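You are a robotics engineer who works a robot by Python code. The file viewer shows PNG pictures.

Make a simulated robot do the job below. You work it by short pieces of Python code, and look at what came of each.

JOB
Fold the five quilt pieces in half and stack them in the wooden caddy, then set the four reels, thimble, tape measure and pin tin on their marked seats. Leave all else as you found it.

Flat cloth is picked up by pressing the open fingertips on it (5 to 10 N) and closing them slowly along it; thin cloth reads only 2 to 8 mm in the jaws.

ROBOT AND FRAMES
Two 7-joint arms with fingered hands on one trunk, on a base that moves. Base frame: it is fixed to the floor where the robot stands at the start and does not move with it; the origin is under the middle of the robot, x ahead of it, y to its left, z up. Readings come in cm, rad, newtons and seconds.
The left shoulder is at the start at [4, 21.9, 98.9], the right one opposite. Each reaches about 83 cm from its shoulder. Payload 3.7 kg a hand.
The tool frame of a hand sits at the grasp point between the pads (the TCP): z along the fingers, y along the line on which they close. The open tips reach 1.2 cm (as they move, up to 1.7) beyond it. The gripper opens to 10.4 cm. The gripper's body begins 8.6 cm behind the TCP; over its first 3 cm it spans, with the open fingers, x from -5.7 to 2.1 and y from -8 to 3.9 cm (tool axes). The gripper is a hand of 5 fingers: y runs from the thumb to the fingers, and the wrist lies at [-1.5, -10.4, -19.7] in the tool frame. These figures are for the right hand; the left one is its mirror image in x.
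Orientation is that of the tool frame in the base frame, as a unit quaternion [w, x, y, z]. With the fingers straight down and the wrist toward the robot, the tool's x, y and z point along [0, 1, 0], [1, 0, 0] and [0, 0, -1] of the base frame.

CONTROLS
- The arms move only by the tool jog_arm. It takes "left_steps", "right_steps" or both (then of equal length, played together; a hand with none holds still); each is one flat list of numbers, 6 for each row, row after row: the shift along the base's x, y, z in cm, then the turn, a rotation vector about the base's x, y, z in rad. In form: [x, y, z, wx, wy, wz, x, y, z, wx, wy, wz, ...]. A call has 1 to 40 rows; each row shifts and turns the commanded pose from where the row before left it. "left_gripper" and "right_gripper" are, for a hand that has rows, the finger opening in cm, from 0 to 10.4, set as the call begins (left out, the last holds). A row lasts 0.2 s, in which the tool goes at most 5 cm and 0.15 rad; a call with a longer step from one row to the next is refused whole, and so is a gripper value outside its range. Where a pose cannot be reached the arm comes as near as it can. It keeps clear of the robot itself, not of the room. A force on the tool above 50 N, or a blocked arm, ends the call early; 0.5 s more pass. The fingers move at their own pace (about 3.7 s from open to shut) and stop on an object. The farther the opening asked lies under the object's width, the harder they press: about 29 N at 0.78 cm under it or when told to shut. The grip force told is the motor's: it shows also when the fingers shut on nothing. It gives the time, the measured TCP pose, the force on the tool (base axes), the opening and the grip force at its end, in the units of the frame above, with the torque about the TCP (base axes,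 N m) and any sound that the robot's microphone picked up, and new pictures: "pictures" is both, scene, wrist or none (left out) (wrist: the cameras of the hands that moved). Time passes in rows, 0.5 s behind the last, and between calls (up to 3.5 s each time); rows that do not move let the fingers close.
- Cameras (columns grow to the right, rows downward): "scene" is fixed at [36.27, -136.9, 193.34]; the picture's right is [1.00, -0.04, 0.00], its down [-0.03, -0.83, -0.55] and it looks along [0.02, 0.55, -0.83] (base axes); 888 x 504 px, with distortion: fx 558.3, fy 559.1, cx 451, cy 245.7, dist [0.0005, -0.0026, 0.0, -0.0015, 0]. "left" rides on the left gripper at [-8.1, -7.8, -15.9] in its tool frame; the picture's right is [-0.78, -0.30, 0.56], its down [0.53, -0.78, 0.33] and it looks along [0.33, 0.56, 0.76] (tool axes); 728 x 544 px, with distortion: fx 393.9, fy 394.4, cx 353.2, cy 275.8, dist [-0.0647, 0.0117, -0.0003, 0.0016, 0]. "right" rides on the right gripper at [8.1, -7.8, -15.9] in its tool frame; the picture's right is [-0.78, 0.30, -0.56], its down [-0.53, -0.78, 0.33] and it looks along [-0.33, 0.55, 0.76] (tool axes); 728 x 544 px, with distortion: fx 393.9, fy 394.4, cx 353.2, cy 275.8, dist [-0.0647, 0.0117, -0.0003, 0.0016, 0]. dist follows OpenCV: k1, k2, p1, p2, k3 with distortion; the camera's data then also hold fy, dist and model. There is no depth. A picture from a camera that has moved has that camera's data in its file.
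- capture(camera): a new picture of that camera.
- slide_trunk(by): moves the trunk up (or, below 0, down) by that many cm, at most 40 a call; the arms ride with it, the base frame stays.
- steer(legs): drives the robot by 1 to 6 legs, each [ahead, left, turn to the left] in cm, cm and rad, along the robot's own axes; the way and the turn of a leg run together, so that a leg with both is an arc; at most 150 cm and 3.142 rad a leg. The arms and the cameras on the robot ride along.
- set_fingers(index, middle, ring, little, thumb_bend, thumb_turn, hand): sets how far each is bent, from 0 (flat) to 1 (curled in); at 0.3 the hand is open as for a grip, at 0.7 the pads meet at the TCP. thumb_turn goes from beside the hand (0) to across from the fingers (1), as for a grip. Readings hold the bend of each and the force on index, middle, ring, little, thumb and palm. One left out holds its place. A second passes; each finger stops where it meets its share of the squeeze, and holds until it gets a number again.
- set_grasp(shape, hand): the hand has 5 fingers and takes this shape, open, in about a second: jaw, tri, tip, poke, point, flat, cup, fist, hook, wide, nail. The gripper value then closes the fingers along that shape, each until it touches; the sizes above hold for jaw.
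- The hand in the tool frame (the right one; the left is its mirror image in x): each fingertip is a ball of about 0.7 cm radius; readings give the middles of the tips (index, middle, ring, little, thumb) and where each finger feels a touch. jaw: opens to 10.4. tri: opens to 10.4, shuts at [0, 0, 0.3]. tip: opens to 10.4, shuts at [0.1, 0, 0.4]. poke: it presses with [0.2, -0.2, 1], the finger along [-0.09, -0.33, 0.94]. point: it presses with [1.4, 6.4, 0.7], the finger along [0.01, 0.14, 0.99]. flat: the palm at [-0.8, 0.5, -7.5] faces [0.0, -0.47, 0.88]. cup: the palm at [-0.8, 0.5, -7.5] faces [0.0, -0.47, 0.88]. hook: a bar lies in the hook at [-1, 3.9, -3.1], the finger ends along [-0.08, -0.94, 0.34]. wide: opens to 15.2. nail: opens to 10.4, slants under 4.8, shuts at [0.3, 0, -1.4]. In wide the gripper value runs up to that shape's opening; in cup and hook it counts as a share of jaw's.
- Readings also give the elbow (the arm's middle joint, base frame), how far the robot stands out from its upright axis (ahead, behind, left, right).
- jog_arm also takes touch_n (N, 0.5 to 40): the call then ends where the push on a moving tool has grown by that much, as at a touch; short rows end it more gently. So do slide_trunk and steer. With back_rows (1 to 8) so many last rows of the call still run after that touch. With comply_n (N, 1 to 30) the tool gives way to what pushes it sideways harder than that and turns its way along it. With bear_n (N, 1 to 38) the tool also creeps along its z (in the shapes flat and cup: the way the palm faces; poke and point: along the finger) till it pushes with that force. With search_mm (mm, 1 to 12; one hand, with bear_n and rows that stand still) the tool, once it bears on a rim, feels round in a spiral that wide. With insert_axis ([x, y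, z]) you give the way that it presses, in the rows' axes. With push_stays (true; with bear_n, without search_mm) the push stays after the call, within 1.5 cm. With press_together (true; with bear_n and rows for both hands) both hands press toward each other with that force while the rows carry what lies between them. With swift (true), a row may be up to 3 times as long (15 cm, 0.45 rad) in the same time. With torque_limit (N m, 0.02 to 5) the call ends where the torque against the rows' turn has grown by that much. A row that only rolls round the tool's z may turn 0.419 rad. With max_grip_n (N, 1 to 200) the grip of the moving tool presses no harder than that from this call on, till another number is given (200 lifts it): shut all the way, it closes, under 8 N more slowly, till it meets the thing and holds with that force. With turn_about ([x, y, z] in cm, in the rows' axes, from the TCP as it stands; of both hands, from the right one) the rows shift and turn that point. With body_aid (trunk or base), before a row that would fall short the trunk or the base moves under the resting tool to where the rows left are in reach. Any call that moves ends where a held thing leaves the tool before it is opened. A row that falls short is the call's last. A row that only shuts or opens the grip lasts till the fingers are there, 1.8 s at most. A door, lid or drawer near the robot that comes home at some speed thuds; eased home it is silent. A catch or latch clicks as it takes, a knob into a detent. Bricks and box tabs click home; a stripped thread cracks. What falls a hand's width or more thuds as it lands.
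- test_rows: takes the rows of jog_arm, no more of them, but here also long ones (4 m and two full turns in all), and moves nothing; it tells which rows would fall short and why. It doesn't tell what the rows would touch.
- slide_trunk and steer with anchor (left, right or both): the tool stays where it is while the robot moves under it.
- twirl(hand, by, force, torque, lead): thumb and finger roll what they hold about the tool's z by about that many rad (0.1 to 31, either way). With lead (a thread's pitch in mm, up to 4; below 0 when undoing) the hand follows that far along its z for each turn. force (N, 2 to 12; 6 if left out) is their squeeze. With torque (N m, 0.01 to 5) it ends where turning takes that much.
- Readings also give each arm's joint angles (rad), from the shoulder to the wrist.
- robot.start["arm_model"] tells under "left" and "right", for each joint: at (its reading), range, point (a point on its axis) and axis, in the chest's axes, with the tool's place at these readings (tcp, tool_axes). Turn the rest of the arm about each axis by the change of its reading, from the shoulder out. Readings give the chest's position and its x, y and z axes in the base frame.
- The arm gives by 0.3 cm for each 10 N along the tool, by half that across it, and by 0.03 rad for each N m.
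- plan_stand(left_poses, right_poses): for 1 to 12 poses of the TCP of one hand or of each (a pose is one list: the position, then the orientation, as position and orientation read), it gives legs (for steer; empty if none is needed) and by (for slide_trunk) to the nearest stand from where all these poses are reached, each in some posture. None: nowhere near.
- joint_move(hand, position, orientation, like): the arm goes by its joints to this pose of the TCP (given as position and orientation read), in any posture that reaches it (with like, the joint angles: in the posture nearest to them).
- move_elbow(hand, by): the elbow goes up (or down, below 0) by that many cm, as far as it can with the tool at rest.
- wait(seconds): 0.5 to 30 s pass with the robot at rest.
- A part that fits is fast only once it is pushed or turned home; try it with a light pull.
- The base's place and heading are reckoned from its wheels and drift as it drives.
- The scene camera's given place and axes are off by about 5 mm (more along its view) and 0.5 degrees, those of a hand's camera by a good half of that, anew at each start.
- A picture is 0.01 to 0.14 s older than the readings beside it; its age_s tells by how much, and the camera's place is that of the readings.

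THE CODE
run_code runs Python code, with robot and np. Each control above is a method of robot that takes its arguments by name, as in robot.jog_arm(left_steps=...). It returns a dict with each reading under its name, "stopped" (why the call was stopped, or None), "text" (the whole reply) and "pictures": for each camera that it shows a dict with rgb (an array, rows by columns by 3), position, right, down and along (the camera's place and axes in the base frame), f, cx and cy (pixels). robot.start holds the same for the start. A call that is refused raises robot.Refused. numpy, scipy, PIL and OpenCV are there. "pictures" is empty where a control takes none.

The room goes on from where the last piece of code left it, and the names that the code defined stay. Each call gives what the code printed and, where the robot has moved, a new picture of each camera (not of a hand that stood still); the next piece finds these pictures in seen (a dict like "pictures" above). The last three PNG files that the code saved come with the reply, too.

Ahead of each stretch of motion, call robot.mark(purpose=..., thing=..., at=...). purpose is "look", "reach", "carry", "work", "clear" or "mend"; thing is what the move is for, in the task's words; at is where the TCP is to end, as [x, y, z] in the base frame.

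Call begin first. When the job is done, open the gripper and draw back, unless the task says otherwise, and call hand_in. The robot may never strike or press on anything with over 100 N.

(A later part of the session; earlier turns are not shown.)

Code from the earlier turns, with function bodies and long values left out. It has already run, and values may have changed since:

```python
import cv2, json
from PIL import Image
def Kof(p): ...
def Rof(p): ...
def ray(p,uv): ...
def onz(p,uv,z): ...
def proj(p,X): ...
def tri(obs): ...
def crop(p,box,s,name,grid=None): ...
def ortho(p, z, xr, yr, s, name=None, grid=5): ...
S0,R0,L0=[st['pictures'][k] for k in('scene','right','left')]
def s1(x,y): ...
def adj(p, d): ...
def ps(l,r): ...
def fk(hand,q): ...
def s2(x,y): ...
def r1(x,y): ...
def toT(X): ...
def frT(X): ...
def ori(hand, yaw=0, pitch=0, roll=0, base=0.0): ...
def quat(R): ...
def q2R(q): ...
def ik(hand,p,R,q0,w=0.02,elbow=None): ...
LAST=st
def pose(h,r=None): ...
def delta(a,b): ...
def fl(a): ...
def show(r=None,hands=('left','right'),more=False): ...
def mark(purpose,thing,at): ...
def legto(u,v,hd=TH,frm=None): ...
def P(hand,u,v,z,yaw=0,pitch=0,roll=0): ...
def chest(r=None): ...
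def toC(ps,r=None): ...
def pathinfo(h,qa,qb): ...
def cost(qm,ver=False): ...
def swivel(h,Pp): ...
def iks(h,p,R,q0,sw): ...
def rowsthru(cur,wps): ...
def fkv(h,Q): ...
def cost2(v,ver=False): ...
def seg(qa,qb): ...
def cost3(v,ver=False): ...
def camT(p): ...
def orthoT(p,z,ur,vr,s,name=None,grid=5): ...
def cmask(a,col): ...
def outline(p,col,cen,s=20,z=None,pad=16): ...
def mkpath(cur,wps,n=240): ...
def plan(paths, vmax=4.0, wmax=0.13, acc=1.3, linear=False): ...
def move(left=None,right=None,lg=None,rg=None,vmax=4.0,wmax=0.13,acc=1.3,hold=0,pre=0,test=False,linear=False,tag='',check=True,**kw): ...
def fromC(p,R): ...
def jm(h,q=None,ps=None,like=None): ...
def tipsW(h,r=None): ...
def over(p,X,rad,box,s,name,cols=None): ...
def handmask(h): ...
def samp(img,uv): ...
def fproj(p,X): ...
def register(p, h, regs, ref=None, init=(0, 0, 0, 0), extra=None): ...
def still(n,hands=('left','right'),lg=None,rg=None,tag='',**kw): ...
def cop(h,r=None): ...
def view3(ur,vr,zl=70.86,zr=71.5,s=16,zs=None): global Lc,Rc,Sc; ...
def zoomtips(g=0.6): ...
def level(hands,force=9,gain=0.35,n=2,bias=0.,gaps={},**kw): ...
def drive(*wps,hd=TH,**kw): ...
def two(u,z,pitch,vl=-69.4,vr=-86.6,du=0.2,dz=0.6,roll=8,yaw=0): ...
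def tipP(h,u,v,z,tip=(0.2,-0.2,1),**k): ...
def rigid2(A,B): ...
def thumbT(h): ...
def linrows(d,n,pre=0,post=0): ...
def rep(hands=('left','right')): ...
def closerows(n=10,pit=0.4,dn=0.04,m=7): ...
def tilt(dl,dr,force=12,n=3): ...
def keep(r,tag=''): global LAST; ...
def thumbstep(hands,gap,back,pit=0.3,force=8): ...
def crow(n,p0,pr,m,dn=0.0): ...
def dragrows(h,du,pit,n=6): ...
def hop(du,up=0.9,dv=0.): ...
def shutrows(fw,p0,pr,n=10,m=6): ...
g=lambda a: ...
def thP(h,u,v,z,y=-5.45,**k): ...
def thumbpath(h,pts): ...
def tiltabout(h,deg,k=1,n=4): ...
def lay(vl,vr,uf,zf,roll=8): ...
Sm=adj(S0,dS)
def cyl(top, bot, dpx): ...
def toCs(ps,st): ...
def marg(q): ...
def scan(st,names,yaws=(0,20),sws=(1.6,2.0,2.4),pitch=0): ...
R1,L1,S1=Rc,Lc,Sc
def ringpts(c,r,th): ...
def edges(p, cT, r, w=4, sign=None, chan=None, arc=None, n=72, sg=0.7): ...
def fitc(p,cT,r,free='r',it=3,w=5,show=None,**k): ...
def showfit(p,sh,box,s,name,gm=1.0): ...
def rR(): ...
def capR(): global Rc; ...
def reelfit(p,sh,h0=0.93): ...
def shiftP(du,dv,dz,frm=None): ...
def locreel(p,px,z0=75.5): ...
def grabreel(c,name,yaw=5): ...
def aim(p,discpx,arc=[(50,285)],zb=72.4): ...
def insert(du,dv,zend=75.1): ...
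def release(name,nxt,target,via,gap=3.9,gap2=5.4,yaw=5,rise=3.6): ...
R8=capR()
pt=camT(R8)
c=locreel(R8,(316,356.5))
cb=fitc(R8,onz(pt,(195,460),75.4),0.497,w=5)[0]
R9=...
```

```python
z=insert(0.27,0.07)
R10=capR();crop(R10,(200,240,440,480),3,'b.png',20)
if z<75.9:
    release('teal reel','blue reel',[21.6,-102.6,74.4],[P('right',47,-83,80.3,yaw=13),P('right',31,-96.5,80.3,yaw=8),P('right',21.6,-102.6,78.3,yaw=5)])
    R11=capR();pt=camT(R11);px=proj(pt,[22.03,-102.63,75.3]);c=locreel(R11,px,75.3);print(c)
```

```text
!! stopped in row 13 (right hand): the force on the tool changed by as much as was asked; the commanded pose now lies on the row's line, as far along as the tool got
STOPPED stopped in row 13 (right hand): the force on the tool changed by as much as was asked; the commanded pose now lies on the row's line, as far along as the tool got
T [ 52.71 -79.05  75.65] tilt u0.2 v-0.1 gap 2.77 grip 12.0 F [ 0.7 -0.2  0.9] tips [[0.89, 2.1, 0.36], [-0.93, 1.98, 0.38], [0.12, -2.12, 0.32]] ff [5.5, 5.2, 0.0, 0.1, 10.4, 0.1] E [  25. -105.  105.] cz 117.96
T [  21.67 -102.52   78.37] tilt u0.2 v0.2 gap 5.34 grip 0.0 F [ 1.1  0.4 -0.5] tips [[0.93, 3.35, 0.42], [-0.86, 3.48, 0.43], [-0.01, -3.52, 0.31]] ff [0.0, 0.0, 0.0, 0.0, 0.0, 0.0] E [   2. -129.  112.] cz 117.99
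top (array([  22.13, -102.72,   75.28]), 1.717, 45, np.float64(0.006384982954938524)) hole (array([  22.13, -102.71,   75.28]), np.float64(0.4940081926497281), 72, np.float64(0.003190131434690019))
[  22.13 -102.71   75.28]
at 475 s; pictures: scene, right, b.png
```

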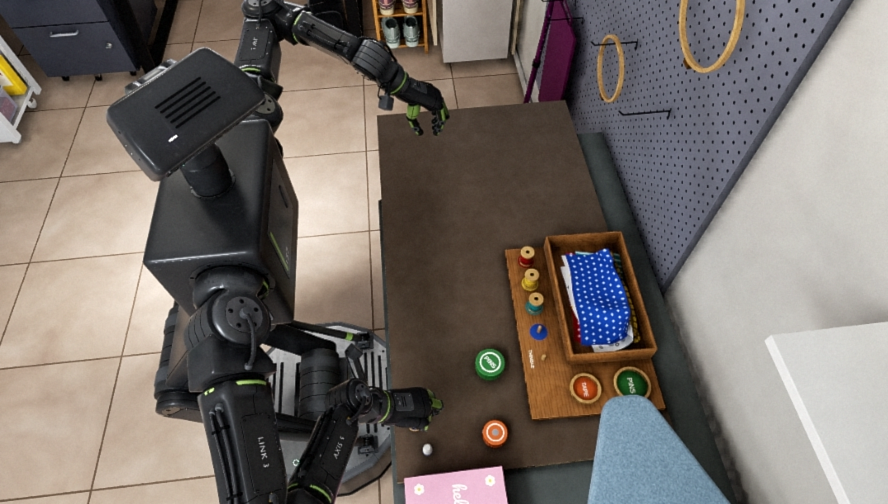

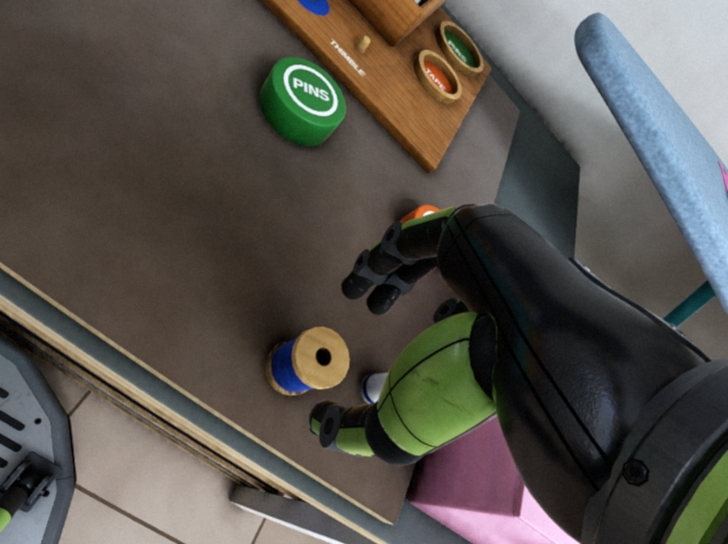

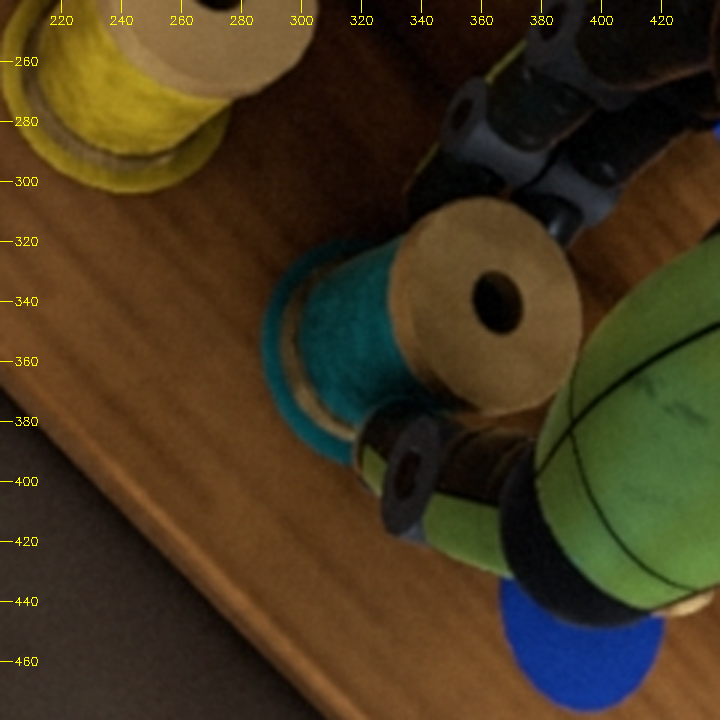

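```python
Sc=robot.capture(camera='scene')['pictures']['scene']
a=crop(S1,(490,220,680,430),4,'a.png',20);b=crop(Sc,(490,220,680,430),4,'b.png',20);Image.fromarray(np.hstack([a,b])).save('a.png')
def shift_of(A,B,box):
    x0,y0,x1,y1=box;a=cv2.cvtColor(A['rgb'],cv2.COLOR_RGB2GRAY).astype('f4');b=cv2.cvtColor(B['rgb'],cv2.COLOR_RGB2GRAY).astype('f4')
    a4=cv2.resize(a[y0:y1,x0:x1],None,fx=6,fy=6,interpolation=cv2.INTER_CUBIC);b4=cv2.resize(b[y0-8:y1+8,x0-8:x1+8],None,fx=6,fy=6,interpolation=cv2.INTER_CUBIC)
    m=cv2.matchTemplate(b4,a4,cv2.TM_CCOEFF_NORMED);_,mx,_,l=cv2.minMaxLoc(m);return np.round(np.array(l)/6-8,2),round(mx,2)
for n,box in[('near-left',(495,243,512,262)),('caddy far-left',(608,225,626,240)),('tape seat',(568,372,603,402)),('pins seat',(612,364,652,392)),('tin',(472,346,508,382)),('box',(402,464,505,490))]:
    print(n,shift_of(S0,S1,box),shift_of(S0,Sc,box))
```

```text
near-left (array([ 1.83, -1.17]), 0.95) (array([ 4.17, -2.5 ]), 0.93)
caddy far-left (array([2.17, 0.  ]), 0.93) (array([5.17, 0.  ]), 0.87)
tape seat (array([-0.67, -0.5 ]), 0.97) (array([-0.5 , -1.17]), 0.97)
pins seat (array([-0.33,  0.17]), 0.98) (array([0. , 0.5]), 0.98)
tin (array([-0.17, -6.83]), 0.17) (array([0., 0.]), 1.0)
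box (array([ 0.83, -0.17]), 0.82) (array([0., 0.]), 1.0)
at 475 s; pictures: b.png, a.png
```

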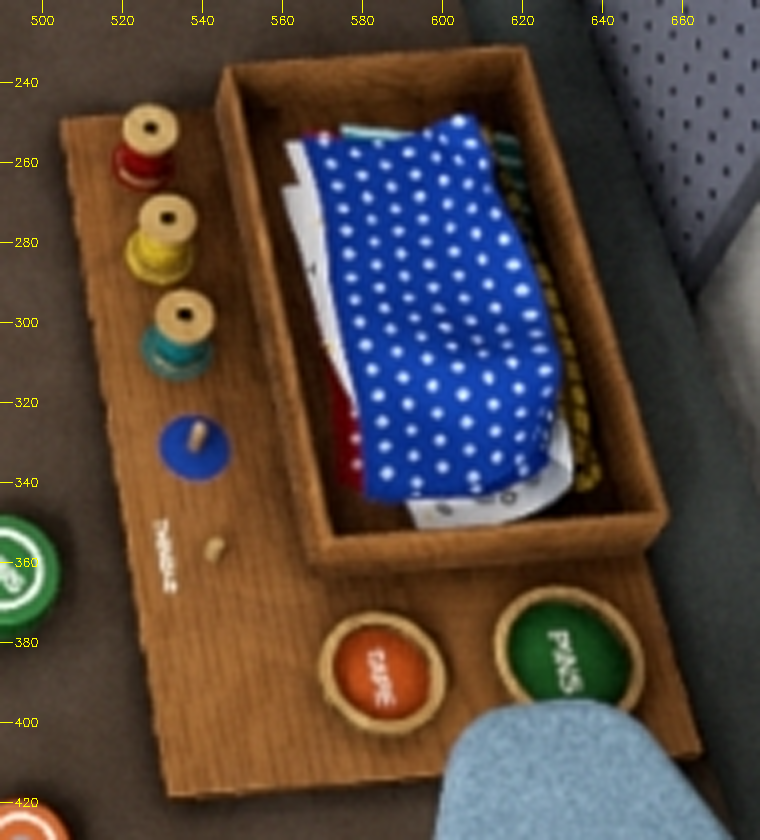

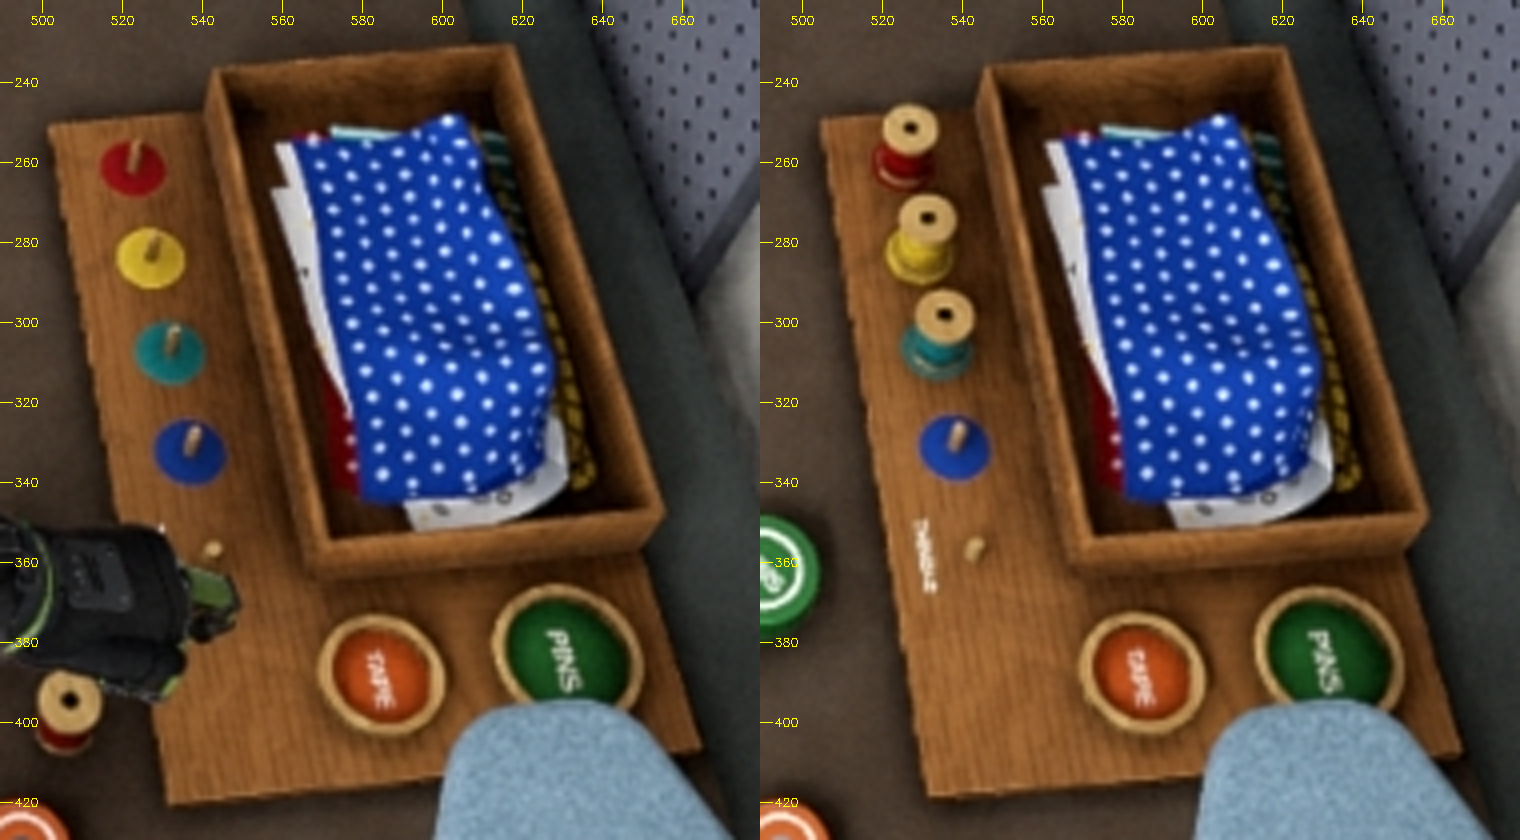

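```python
t,ok=grabreel(c,'blue reel')
if ok:
    mark('carry','blue reel',frT([52.5,-85.6,75.5]))
    r=move(right=[P('right',t[0]+0.3,t[1]+0.1,78.3,yaw=5),P('right',31,-98,81.3,yaw=7),P('right',48,-88,81.8,yaw=9),P('right',52.45,-85.6,80.6,yaw=10)],vmax=4.0,acc=0.8);rR()
    R12=capR();top,foot,d=aim(R12,(282,366));print(d-top,d-foot)
```

```text
T [  21.76 -102.67   74.3 ] tilt u0.1 v0.1 gap 5.34 grip 0.0 F [ 0.8 -0.1  0. ] tips [[0.93, 3.35, 0.42], [-0.86, 3.48, 0.43], [-0.01, -3.52, 0.31]] ff [0.1, 0.0, 0.1, 0.1, 0.0, 0.0] E [   4. -129.  110.] cz 117.9
T [  21.75 -102.67   74.31] tilt u0.2 v0.1 gap 2.65 grip 8.5 F [ 0.9 -0.1 -0.3] tips [[0.78, 2.05, 0.43], [-0.88, 1.73, 0.31], [-0.02, -2.23, 0.27]] ff [4.6, 2.6, 0.1, 0.0, 7.2, 0.1] E [   4. -129.  110.] cz 117.9
T [ 52.42 -85.67  80.54] tilt u-0.6 v-0.3 gap 2.54 grip 8.4 F [ 0.8  0.  -0.7] tips [[0.87, 1.99, 0.46], [-0.88, 1.73, 0.31], [-0.02, -2.23, 0.27]] ff [5.0, 2.6, 0.1, 0.0, 7.3, 0.0] E [  24. -111.  108.] cz 117.98
T [ 52.42 -85.67  80.54] top [ 52.79 -85.72  81.52] foot (array([ 52.67, -85.77,  77.47]), 1.717, 18, np.float64(0.004228937750731632)) 
disc (array([ 52.97, -85.67,  72.4 ]), np.float64(2.104596472638534), 48, np.float64(0.006869711909702092)) z-free (array([ 52.95, -85.65,  72.45]), 2.1, 48, np.float64(0.0068653284493292895))
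[ 0.18  0.05 -9.12] [ 0.3   0.1  -5.07]
at 483 s; pictures: scene, right, a.png
```

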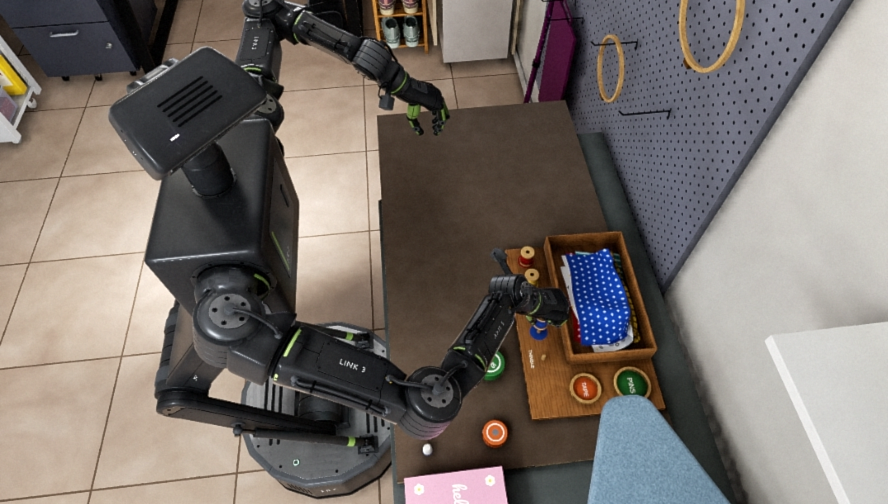

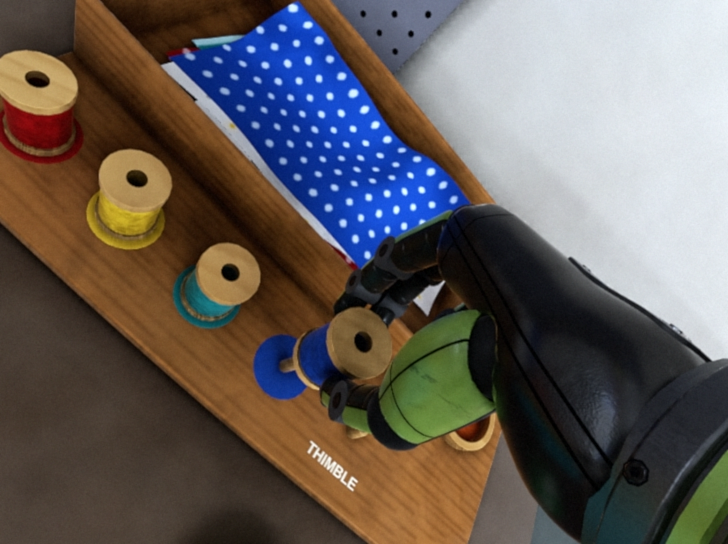

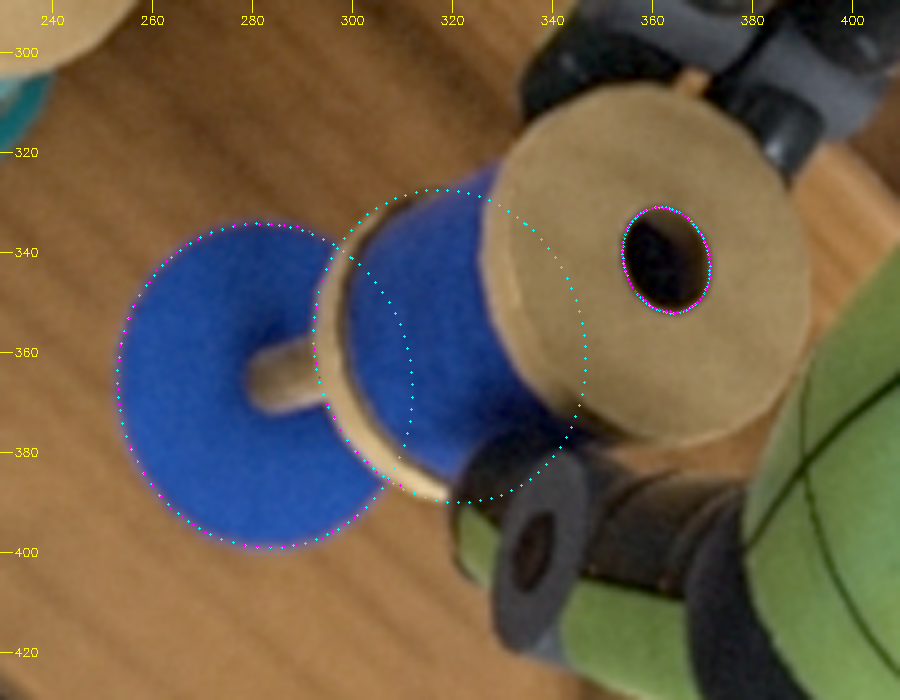

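```python
z=insert(0.22,0.07)
R13=capR();crop(R13,(200,240,440,480),3,'b.png',20)
crop(R11,(340,400,600,544),5,'a.png',20)
print('corner foot',onz(camT(R11),(410,501),71.25))
for zz in(77,78,79,80):print(zz,onz(camT(R11),(520,516),zz),toT(onz(Sm,(404,478),zz-0.4)))
for n,pp,px in[('R9',R9,None)]: pass
```

```text
!! stopped in row 12 (right hand): the force on the tool changed by as much as was asked; the commanded pose now lies on the row's line, as far along as the tool got
STOPPED stopped in row 12 (right hand): the force on the tool changed by as much as was asked; the commanded pose now lies on the row's line, as far along as the tool got
T [ 52.6  -85.65  75.57] tilt u-0.6 v-0.3 gap 2.73 grip 11.1 F [1.1 0.1 0.5] tips [[0.95, 1.91, 0.43], [-0.88, 1.73, 0.31], [-0.23, -2.18, 0.26]] ff [6.1, 3.6, 0.0, 0.1, 9.8, 0.0] E [  24. -109.  106.] cz 117.92
corner foot [  18.96 -114.69   71.25]
77 [  20.11 -118.54   77.  ] [  20.23 -114.9    76.6 ]
78 [  19.71 -117.19   78.  ] [  20.28 -115.11   77.6 ]
79 [  19.31 -115.84   79.  ] [  20.34 -115.31   78.6 ]
80 [  18.91 -114.49   80.  ] [  20.39 -115.52   79.6 ]
at 486 s; pictures: scene, right, b.png, a.png
```

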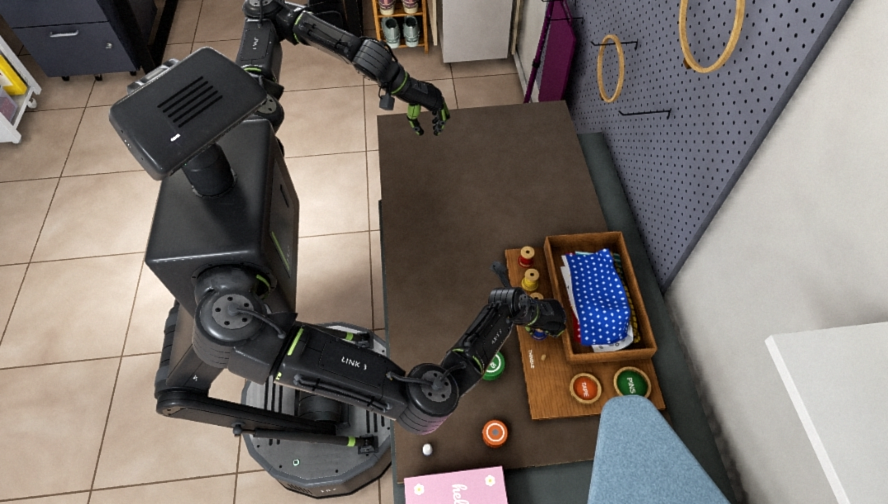

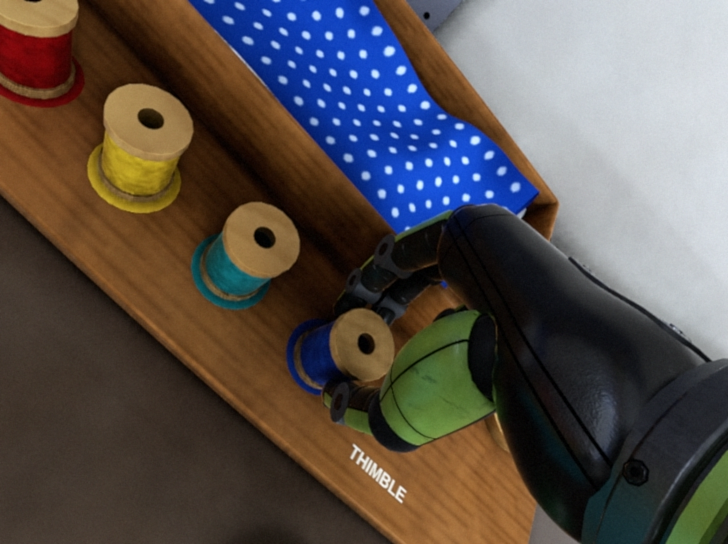

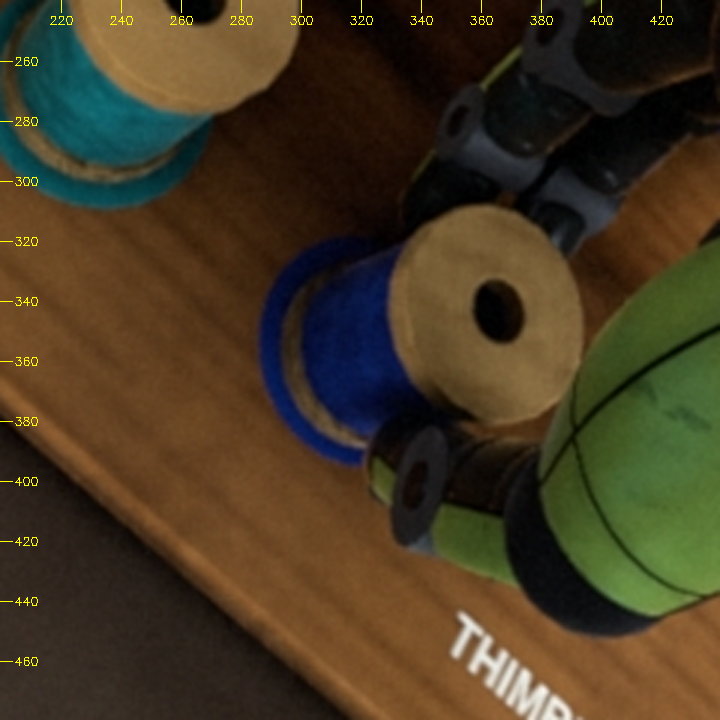

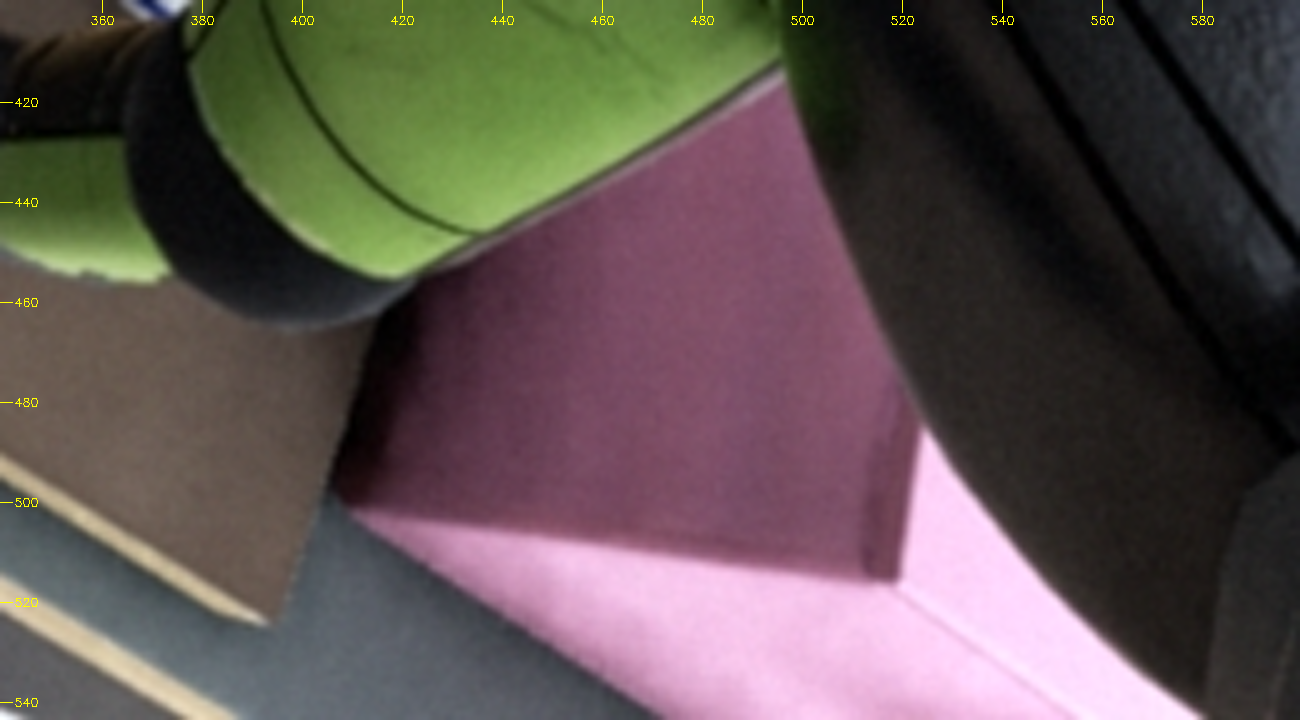

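```python
K=dict(yaw=0,pitch=4,roll=-3)
mark('clear','blue reel',pose('right')[0]+[0,0,3.6])
r=move(right=[shiftP(-0.12,0,0.5),shiftP(-0.15,0,3.6)],rg=3.5,pre=2,vmax=1.8,acc=0.5);rR()
mark('reach','thimble',frT([23.8,-108.9,72.75]))
r=move(right=[P('right',47,-89,80.3,yaw=8),P('right',32,-102.5,79.5,yaw=3,pitch=3,roll=-2),P('right',23.7,-108.6,76.8,**K)],rg=3.8,vmax=4.2,acc=0.9);rR()
R14=capR();pt=camT(R14);sh=[]
f=fitc(R14,[24.2,-108.98,71.3],1.04,arc=[(110,250)],w=4,show=sh);print('foot',f)
for zz in(73.2,73.5):print(fitc(R14,[f[0][0],f[0][1],zz],0.645,w=3,show=sh))
showfit(R14,sh,(250,300,390,440),6,'a.png',0.8);
```

```text
T [ 52.4  -85.56  79.17] tilt u-0.6 v-0.3 gap 3.55 grip 0.1 F [ 1.1 -0.3  0.2] tips [[0.89, 2.5, 0.32], [-0.85, 2.31, 0.42], [-0.13, -2.49, 0.18]] ff [0.0, 0.0, 0.0, 0.0, 0.1, 0.0] E [  24. -110.  107.] cz 117.92
T [  23.77 -108.58   76.86] tilt u4.4 v-2.7 gap 3.63 grip 0.0 F [ 1.3  0.4 -0.1] tips [[0.92, 2.62, 0.42], [-0.93, 2.57, 0.48], [0.0, -2.75, 0.31]] ff [0.0, 0.0, 0.0, 0.0, 0.0, 0.0] E [   0. -130.  113.] cz 117.95
foot (array([  24.43, -109.12,   71.3 ]), np.float64(1.058689544842981), 27, np.float64(0.004588269444478543))
(array([  24.4 , -109.12,   73.2 ]), np.float64(0.6464497783877001), 46, np.float64(0.009081891868257308))
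(array([  24.25, -108.97,   73.5 ]), np.float64(0.6362006999703614), 46, np.float64(0.00901681015259298))
at 492 s; pictures: scene, right, a.png
```

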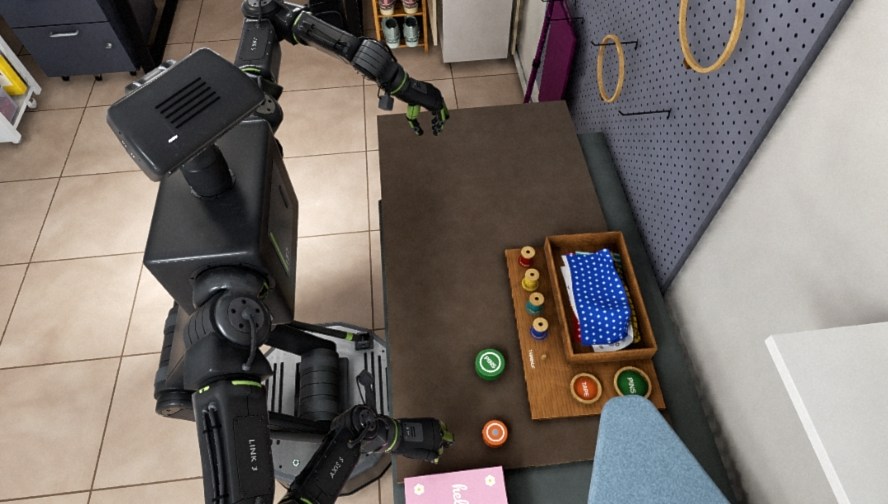

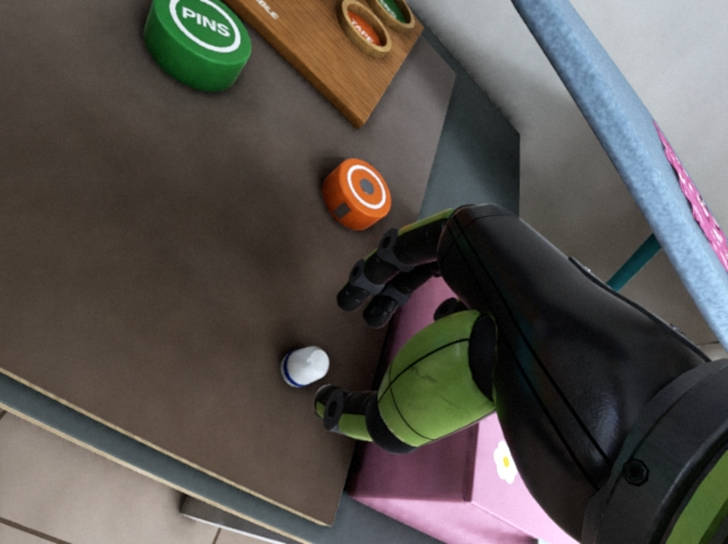

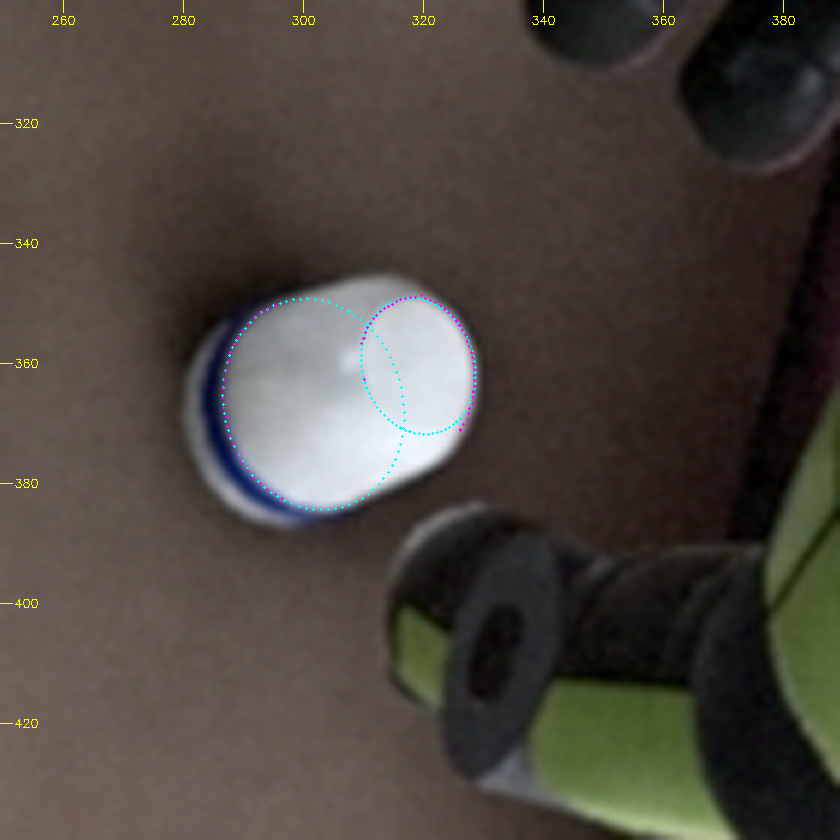

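```python
mark('reach','thimble',frT([23.6,-108.75,72.9]))
r=move(right=[P('right',23.58,-108.75,75,**K),P('right',23.55,-108.75,72.85,**K)],vmax=1.2,acc=0.4);rR()
if np.linalg.norm(LAST['right_contact_force'])<3:
    r=still(6,hands=('right',),rg=0.5,max_grip_n=8);rR()
R15=capR();crop(R15,(260,270,420,430),6,'a.png',20);
```

```text
T [  23.48 -108.84   72.84] tilt u3.7 v-3.1 gap 3.63 grip 0.0 F [1.1 0.6 0.2] tips [[0.92, 2.62, 0.42], [-0.93, 2.57, 0.48], [0.0, -2.75, 0.31]] ff [0.0, 0.1, 0.0, 0.1, 0.1, 0.0] E [   2. -129.  111.] cz 118.0
T [  23.52 -108.79   72.83] tilt u3.7 v-3.1 gap 1.17 grip 8.1 F [1.1 0.2 0.2] tips [[1.03, 1.41, 0.49], [-0.92, 1.36, 0.38], [-0.03, -1.42, 0.26]] ff [5.0, 3.7, 0.0, 0.1, 8.1, 0.0] E [   2. -129.  111.] cz 118.0
at 495 s; pictures: scene, right, a.png
```

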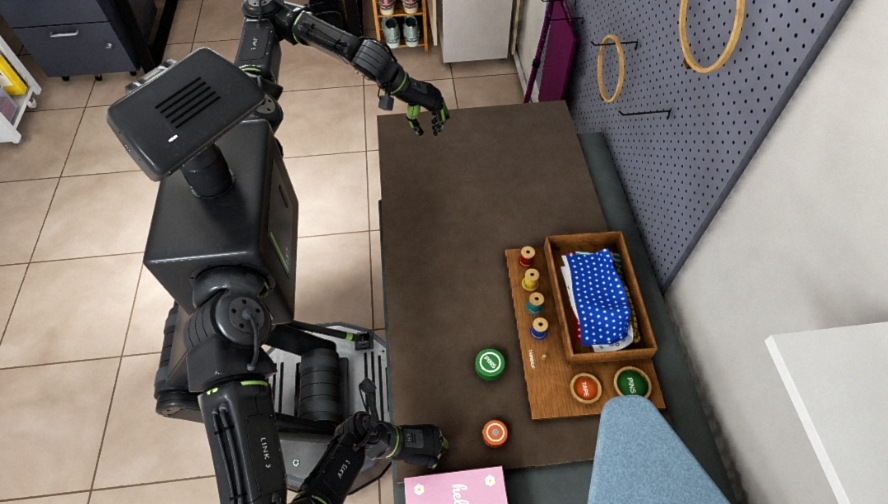

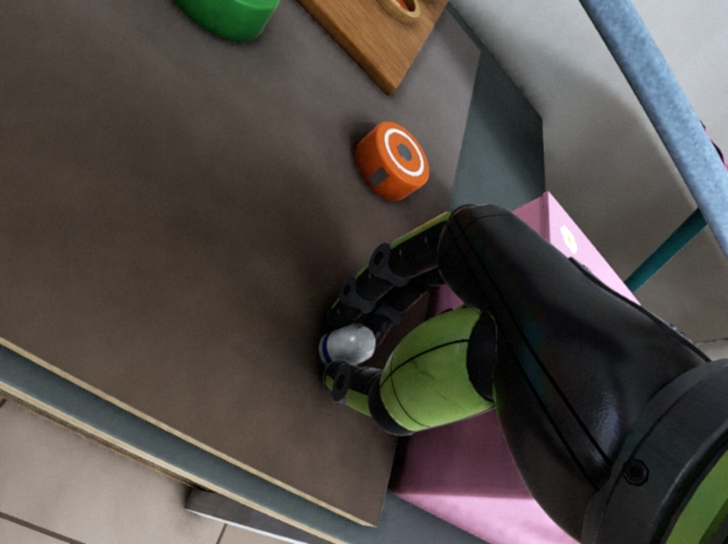

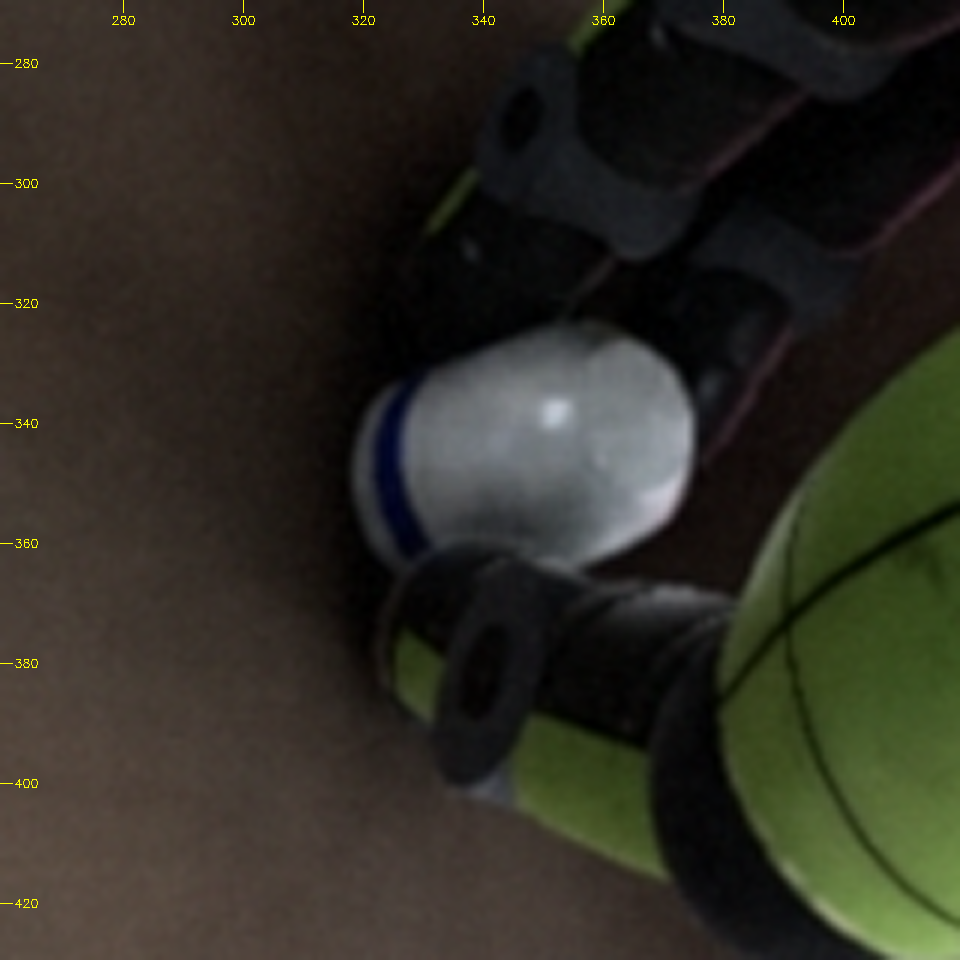

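```python
pt=camT(R15);sh=[]
f15=fitc(R15,[24.1,-108.8,71.3],1.06,free=None,arc=[(130,240)],w=3,chan=(-1,-1,-1),show=sh);print('foot in hand',f15,f15[0]-toT(pose('right')[0]))
mark('carry','thimble',frT([52.2,-92.4,74.0]))
K2=dict(K);K2['yaw']=4
r=move(right=[P('right',23.9,-108.3,76,**K),P('right',33,-102,79,**K),P('right',48,-94.3,79.2,**K2),P('right',52.1,-92.4,77.3,**K2)],vmax=4.0,acc=0.8);rR()
R16=capR();crop((255*(R16['rgb']/255.)**0.7).astype('u1'),(250,270,410,430),6,'a.png',20);
```

```text
foot in hand (array([  24.02, -108.94,   71.3 ]), 1.06, 20, np.float64(0.0034894784979325744)) [ 0.49 -0.15 -1.53]
T [ 52.14 -92.45  77.3 ] tilt u4.0 v-2.9 gap 1.05 grip 7.7 F [ 1.1  0.2 -0.1] tips [[1.0, 1.36, 0.4], [-0.92, 1.36, 0.38], [-0.03, -1.42, 0.26]] ff [4.8, 3.5, 0.0, 0.0, 7.9, 0.0] E [  22. -114.  106.] cz 117.93
at 499 s; pictures: scene, right, a.png
```

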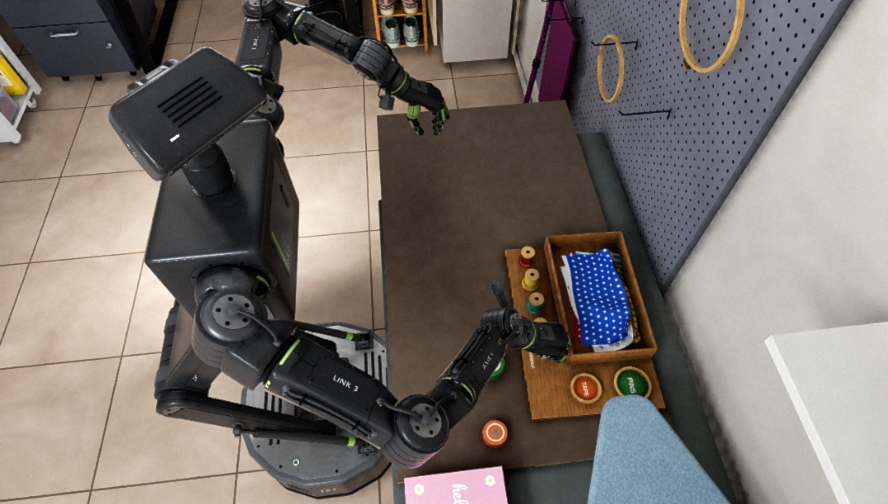

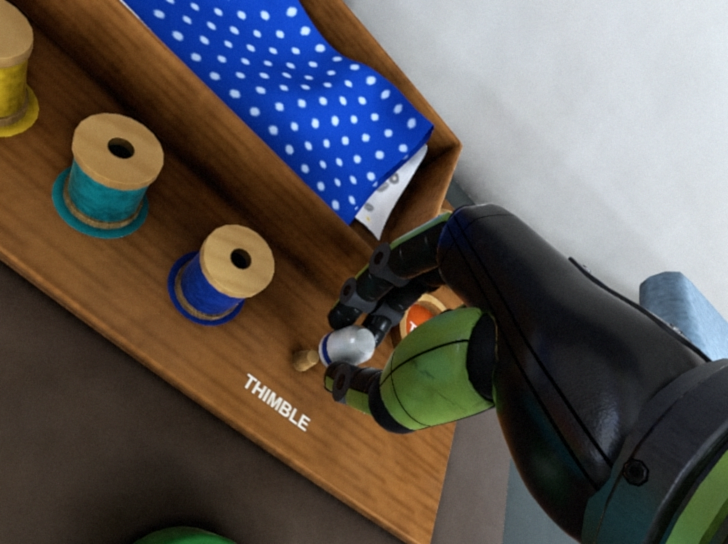

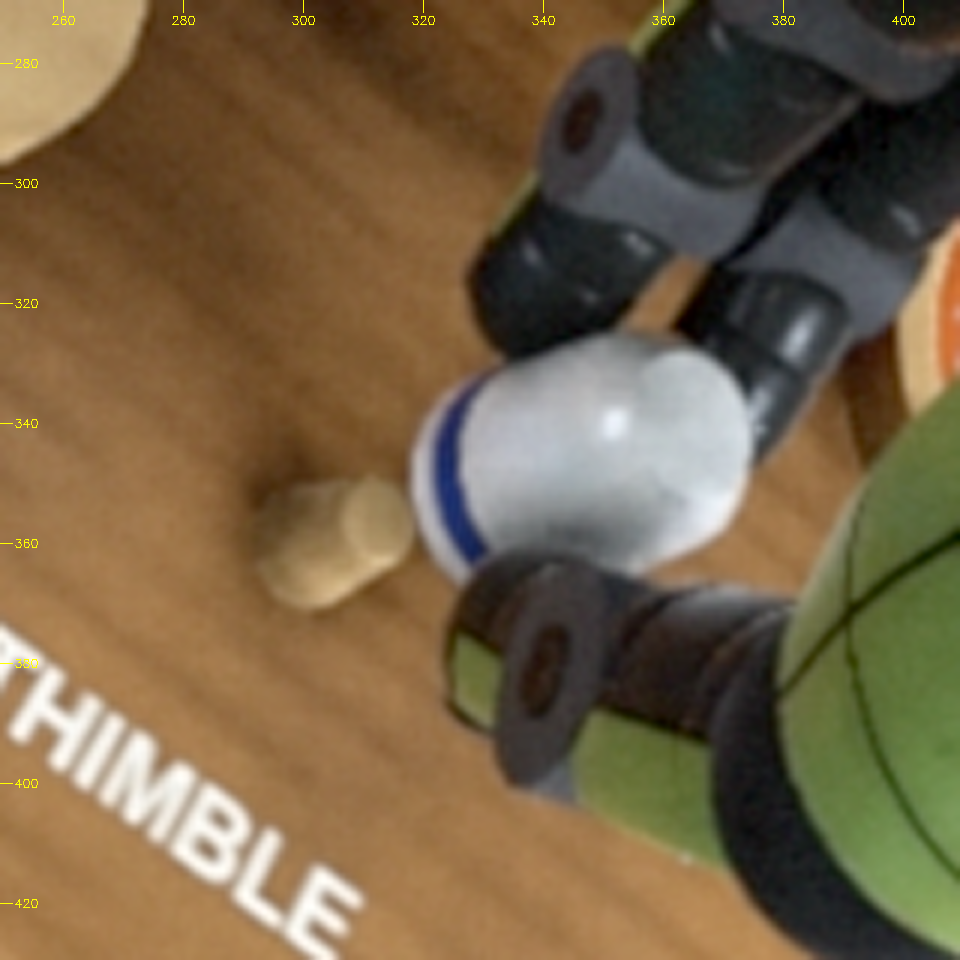

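```python
pt=camT(R16);sh=[];T=toT(pose('right')[0])
ff=fitc(R16,T+[0.5,-0.12,-1.53],1.06,free=None,arc=[(130,240)],w=3,chan=(-0.3,-0.6,-1),show=sh);print('foot',ff)
pb=fitc(R16,onz(pt,(301,360.5),72.45),0.62,arc=[(70,260)],w=2.5,show=sh);print('peg base',pb)
for zz in(73.7,74,74.3):print(onz(pt,(312,356.3),zz))
showfit(R16,sh,(280,310,390,390),8,'a.png',0.7);d=pb[0]-ff[0];print(d)
```

```text
foot (array([ 52.64, -92.59,  75.77]), 1.06, 20, np.float64(0.0050549608620787945))
peg base (array([ 52.75, -92.43,  72.45]), np.float64(0.5896986212144308), 26, np.float64(0.005594502574967741))
[ 52.75 -92.43  73.7 ]
[ 52.58 -92.3   74.  ]
[ 52.42 -92.16  74.3 ]
[ 0.1   0.17 -3.32]
at 499 s; pictures: a.png
```

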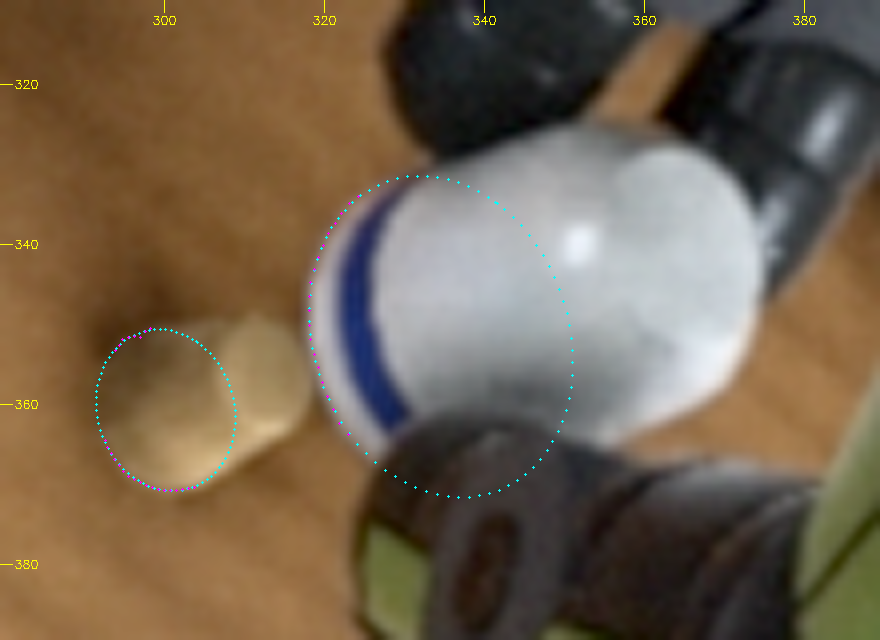

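```python
z=pose('right')[0][2]
r=move(right=[shiftP(0.1,0.16,-1.0),shiftP(0.1,0.16,73.7-z)],vmax=0.4,acc=0.2,touch_n=3,linear=True);rR()
R17=capR();crop((255*(R17['rgb']/255.)**0.7).astype('u1'),(250,270,410,430),6,'a.png',20);
```

```text
!! stopped in row 11 (right hand): the force on the tool changed by as much as was asked; the commanded pose now lies on the row's line, as far along as the tool got
STOPPED stopped in row 11 (right hand): the force on the tool changed by as much as was asked; the commanded pose now lies on the row's line, as far along as the tool got
T [ 52.24 -92.32  74.14] tilt u4.1 v-2.8 gap 1.17 grip 7.9 F [ 1.1 -0.1  1.1] tips [[1.0, 1.36, 0.4], [-0.88, 1.32, 0.32], [0.16, -1.52, 0.27]] ff [5.5, 3.1, 0.0, 0.0, 8.2, 0.1] E [  22. -113.  105.] cz 118.0
at 502 s; pictures: scene, right, a.png
```

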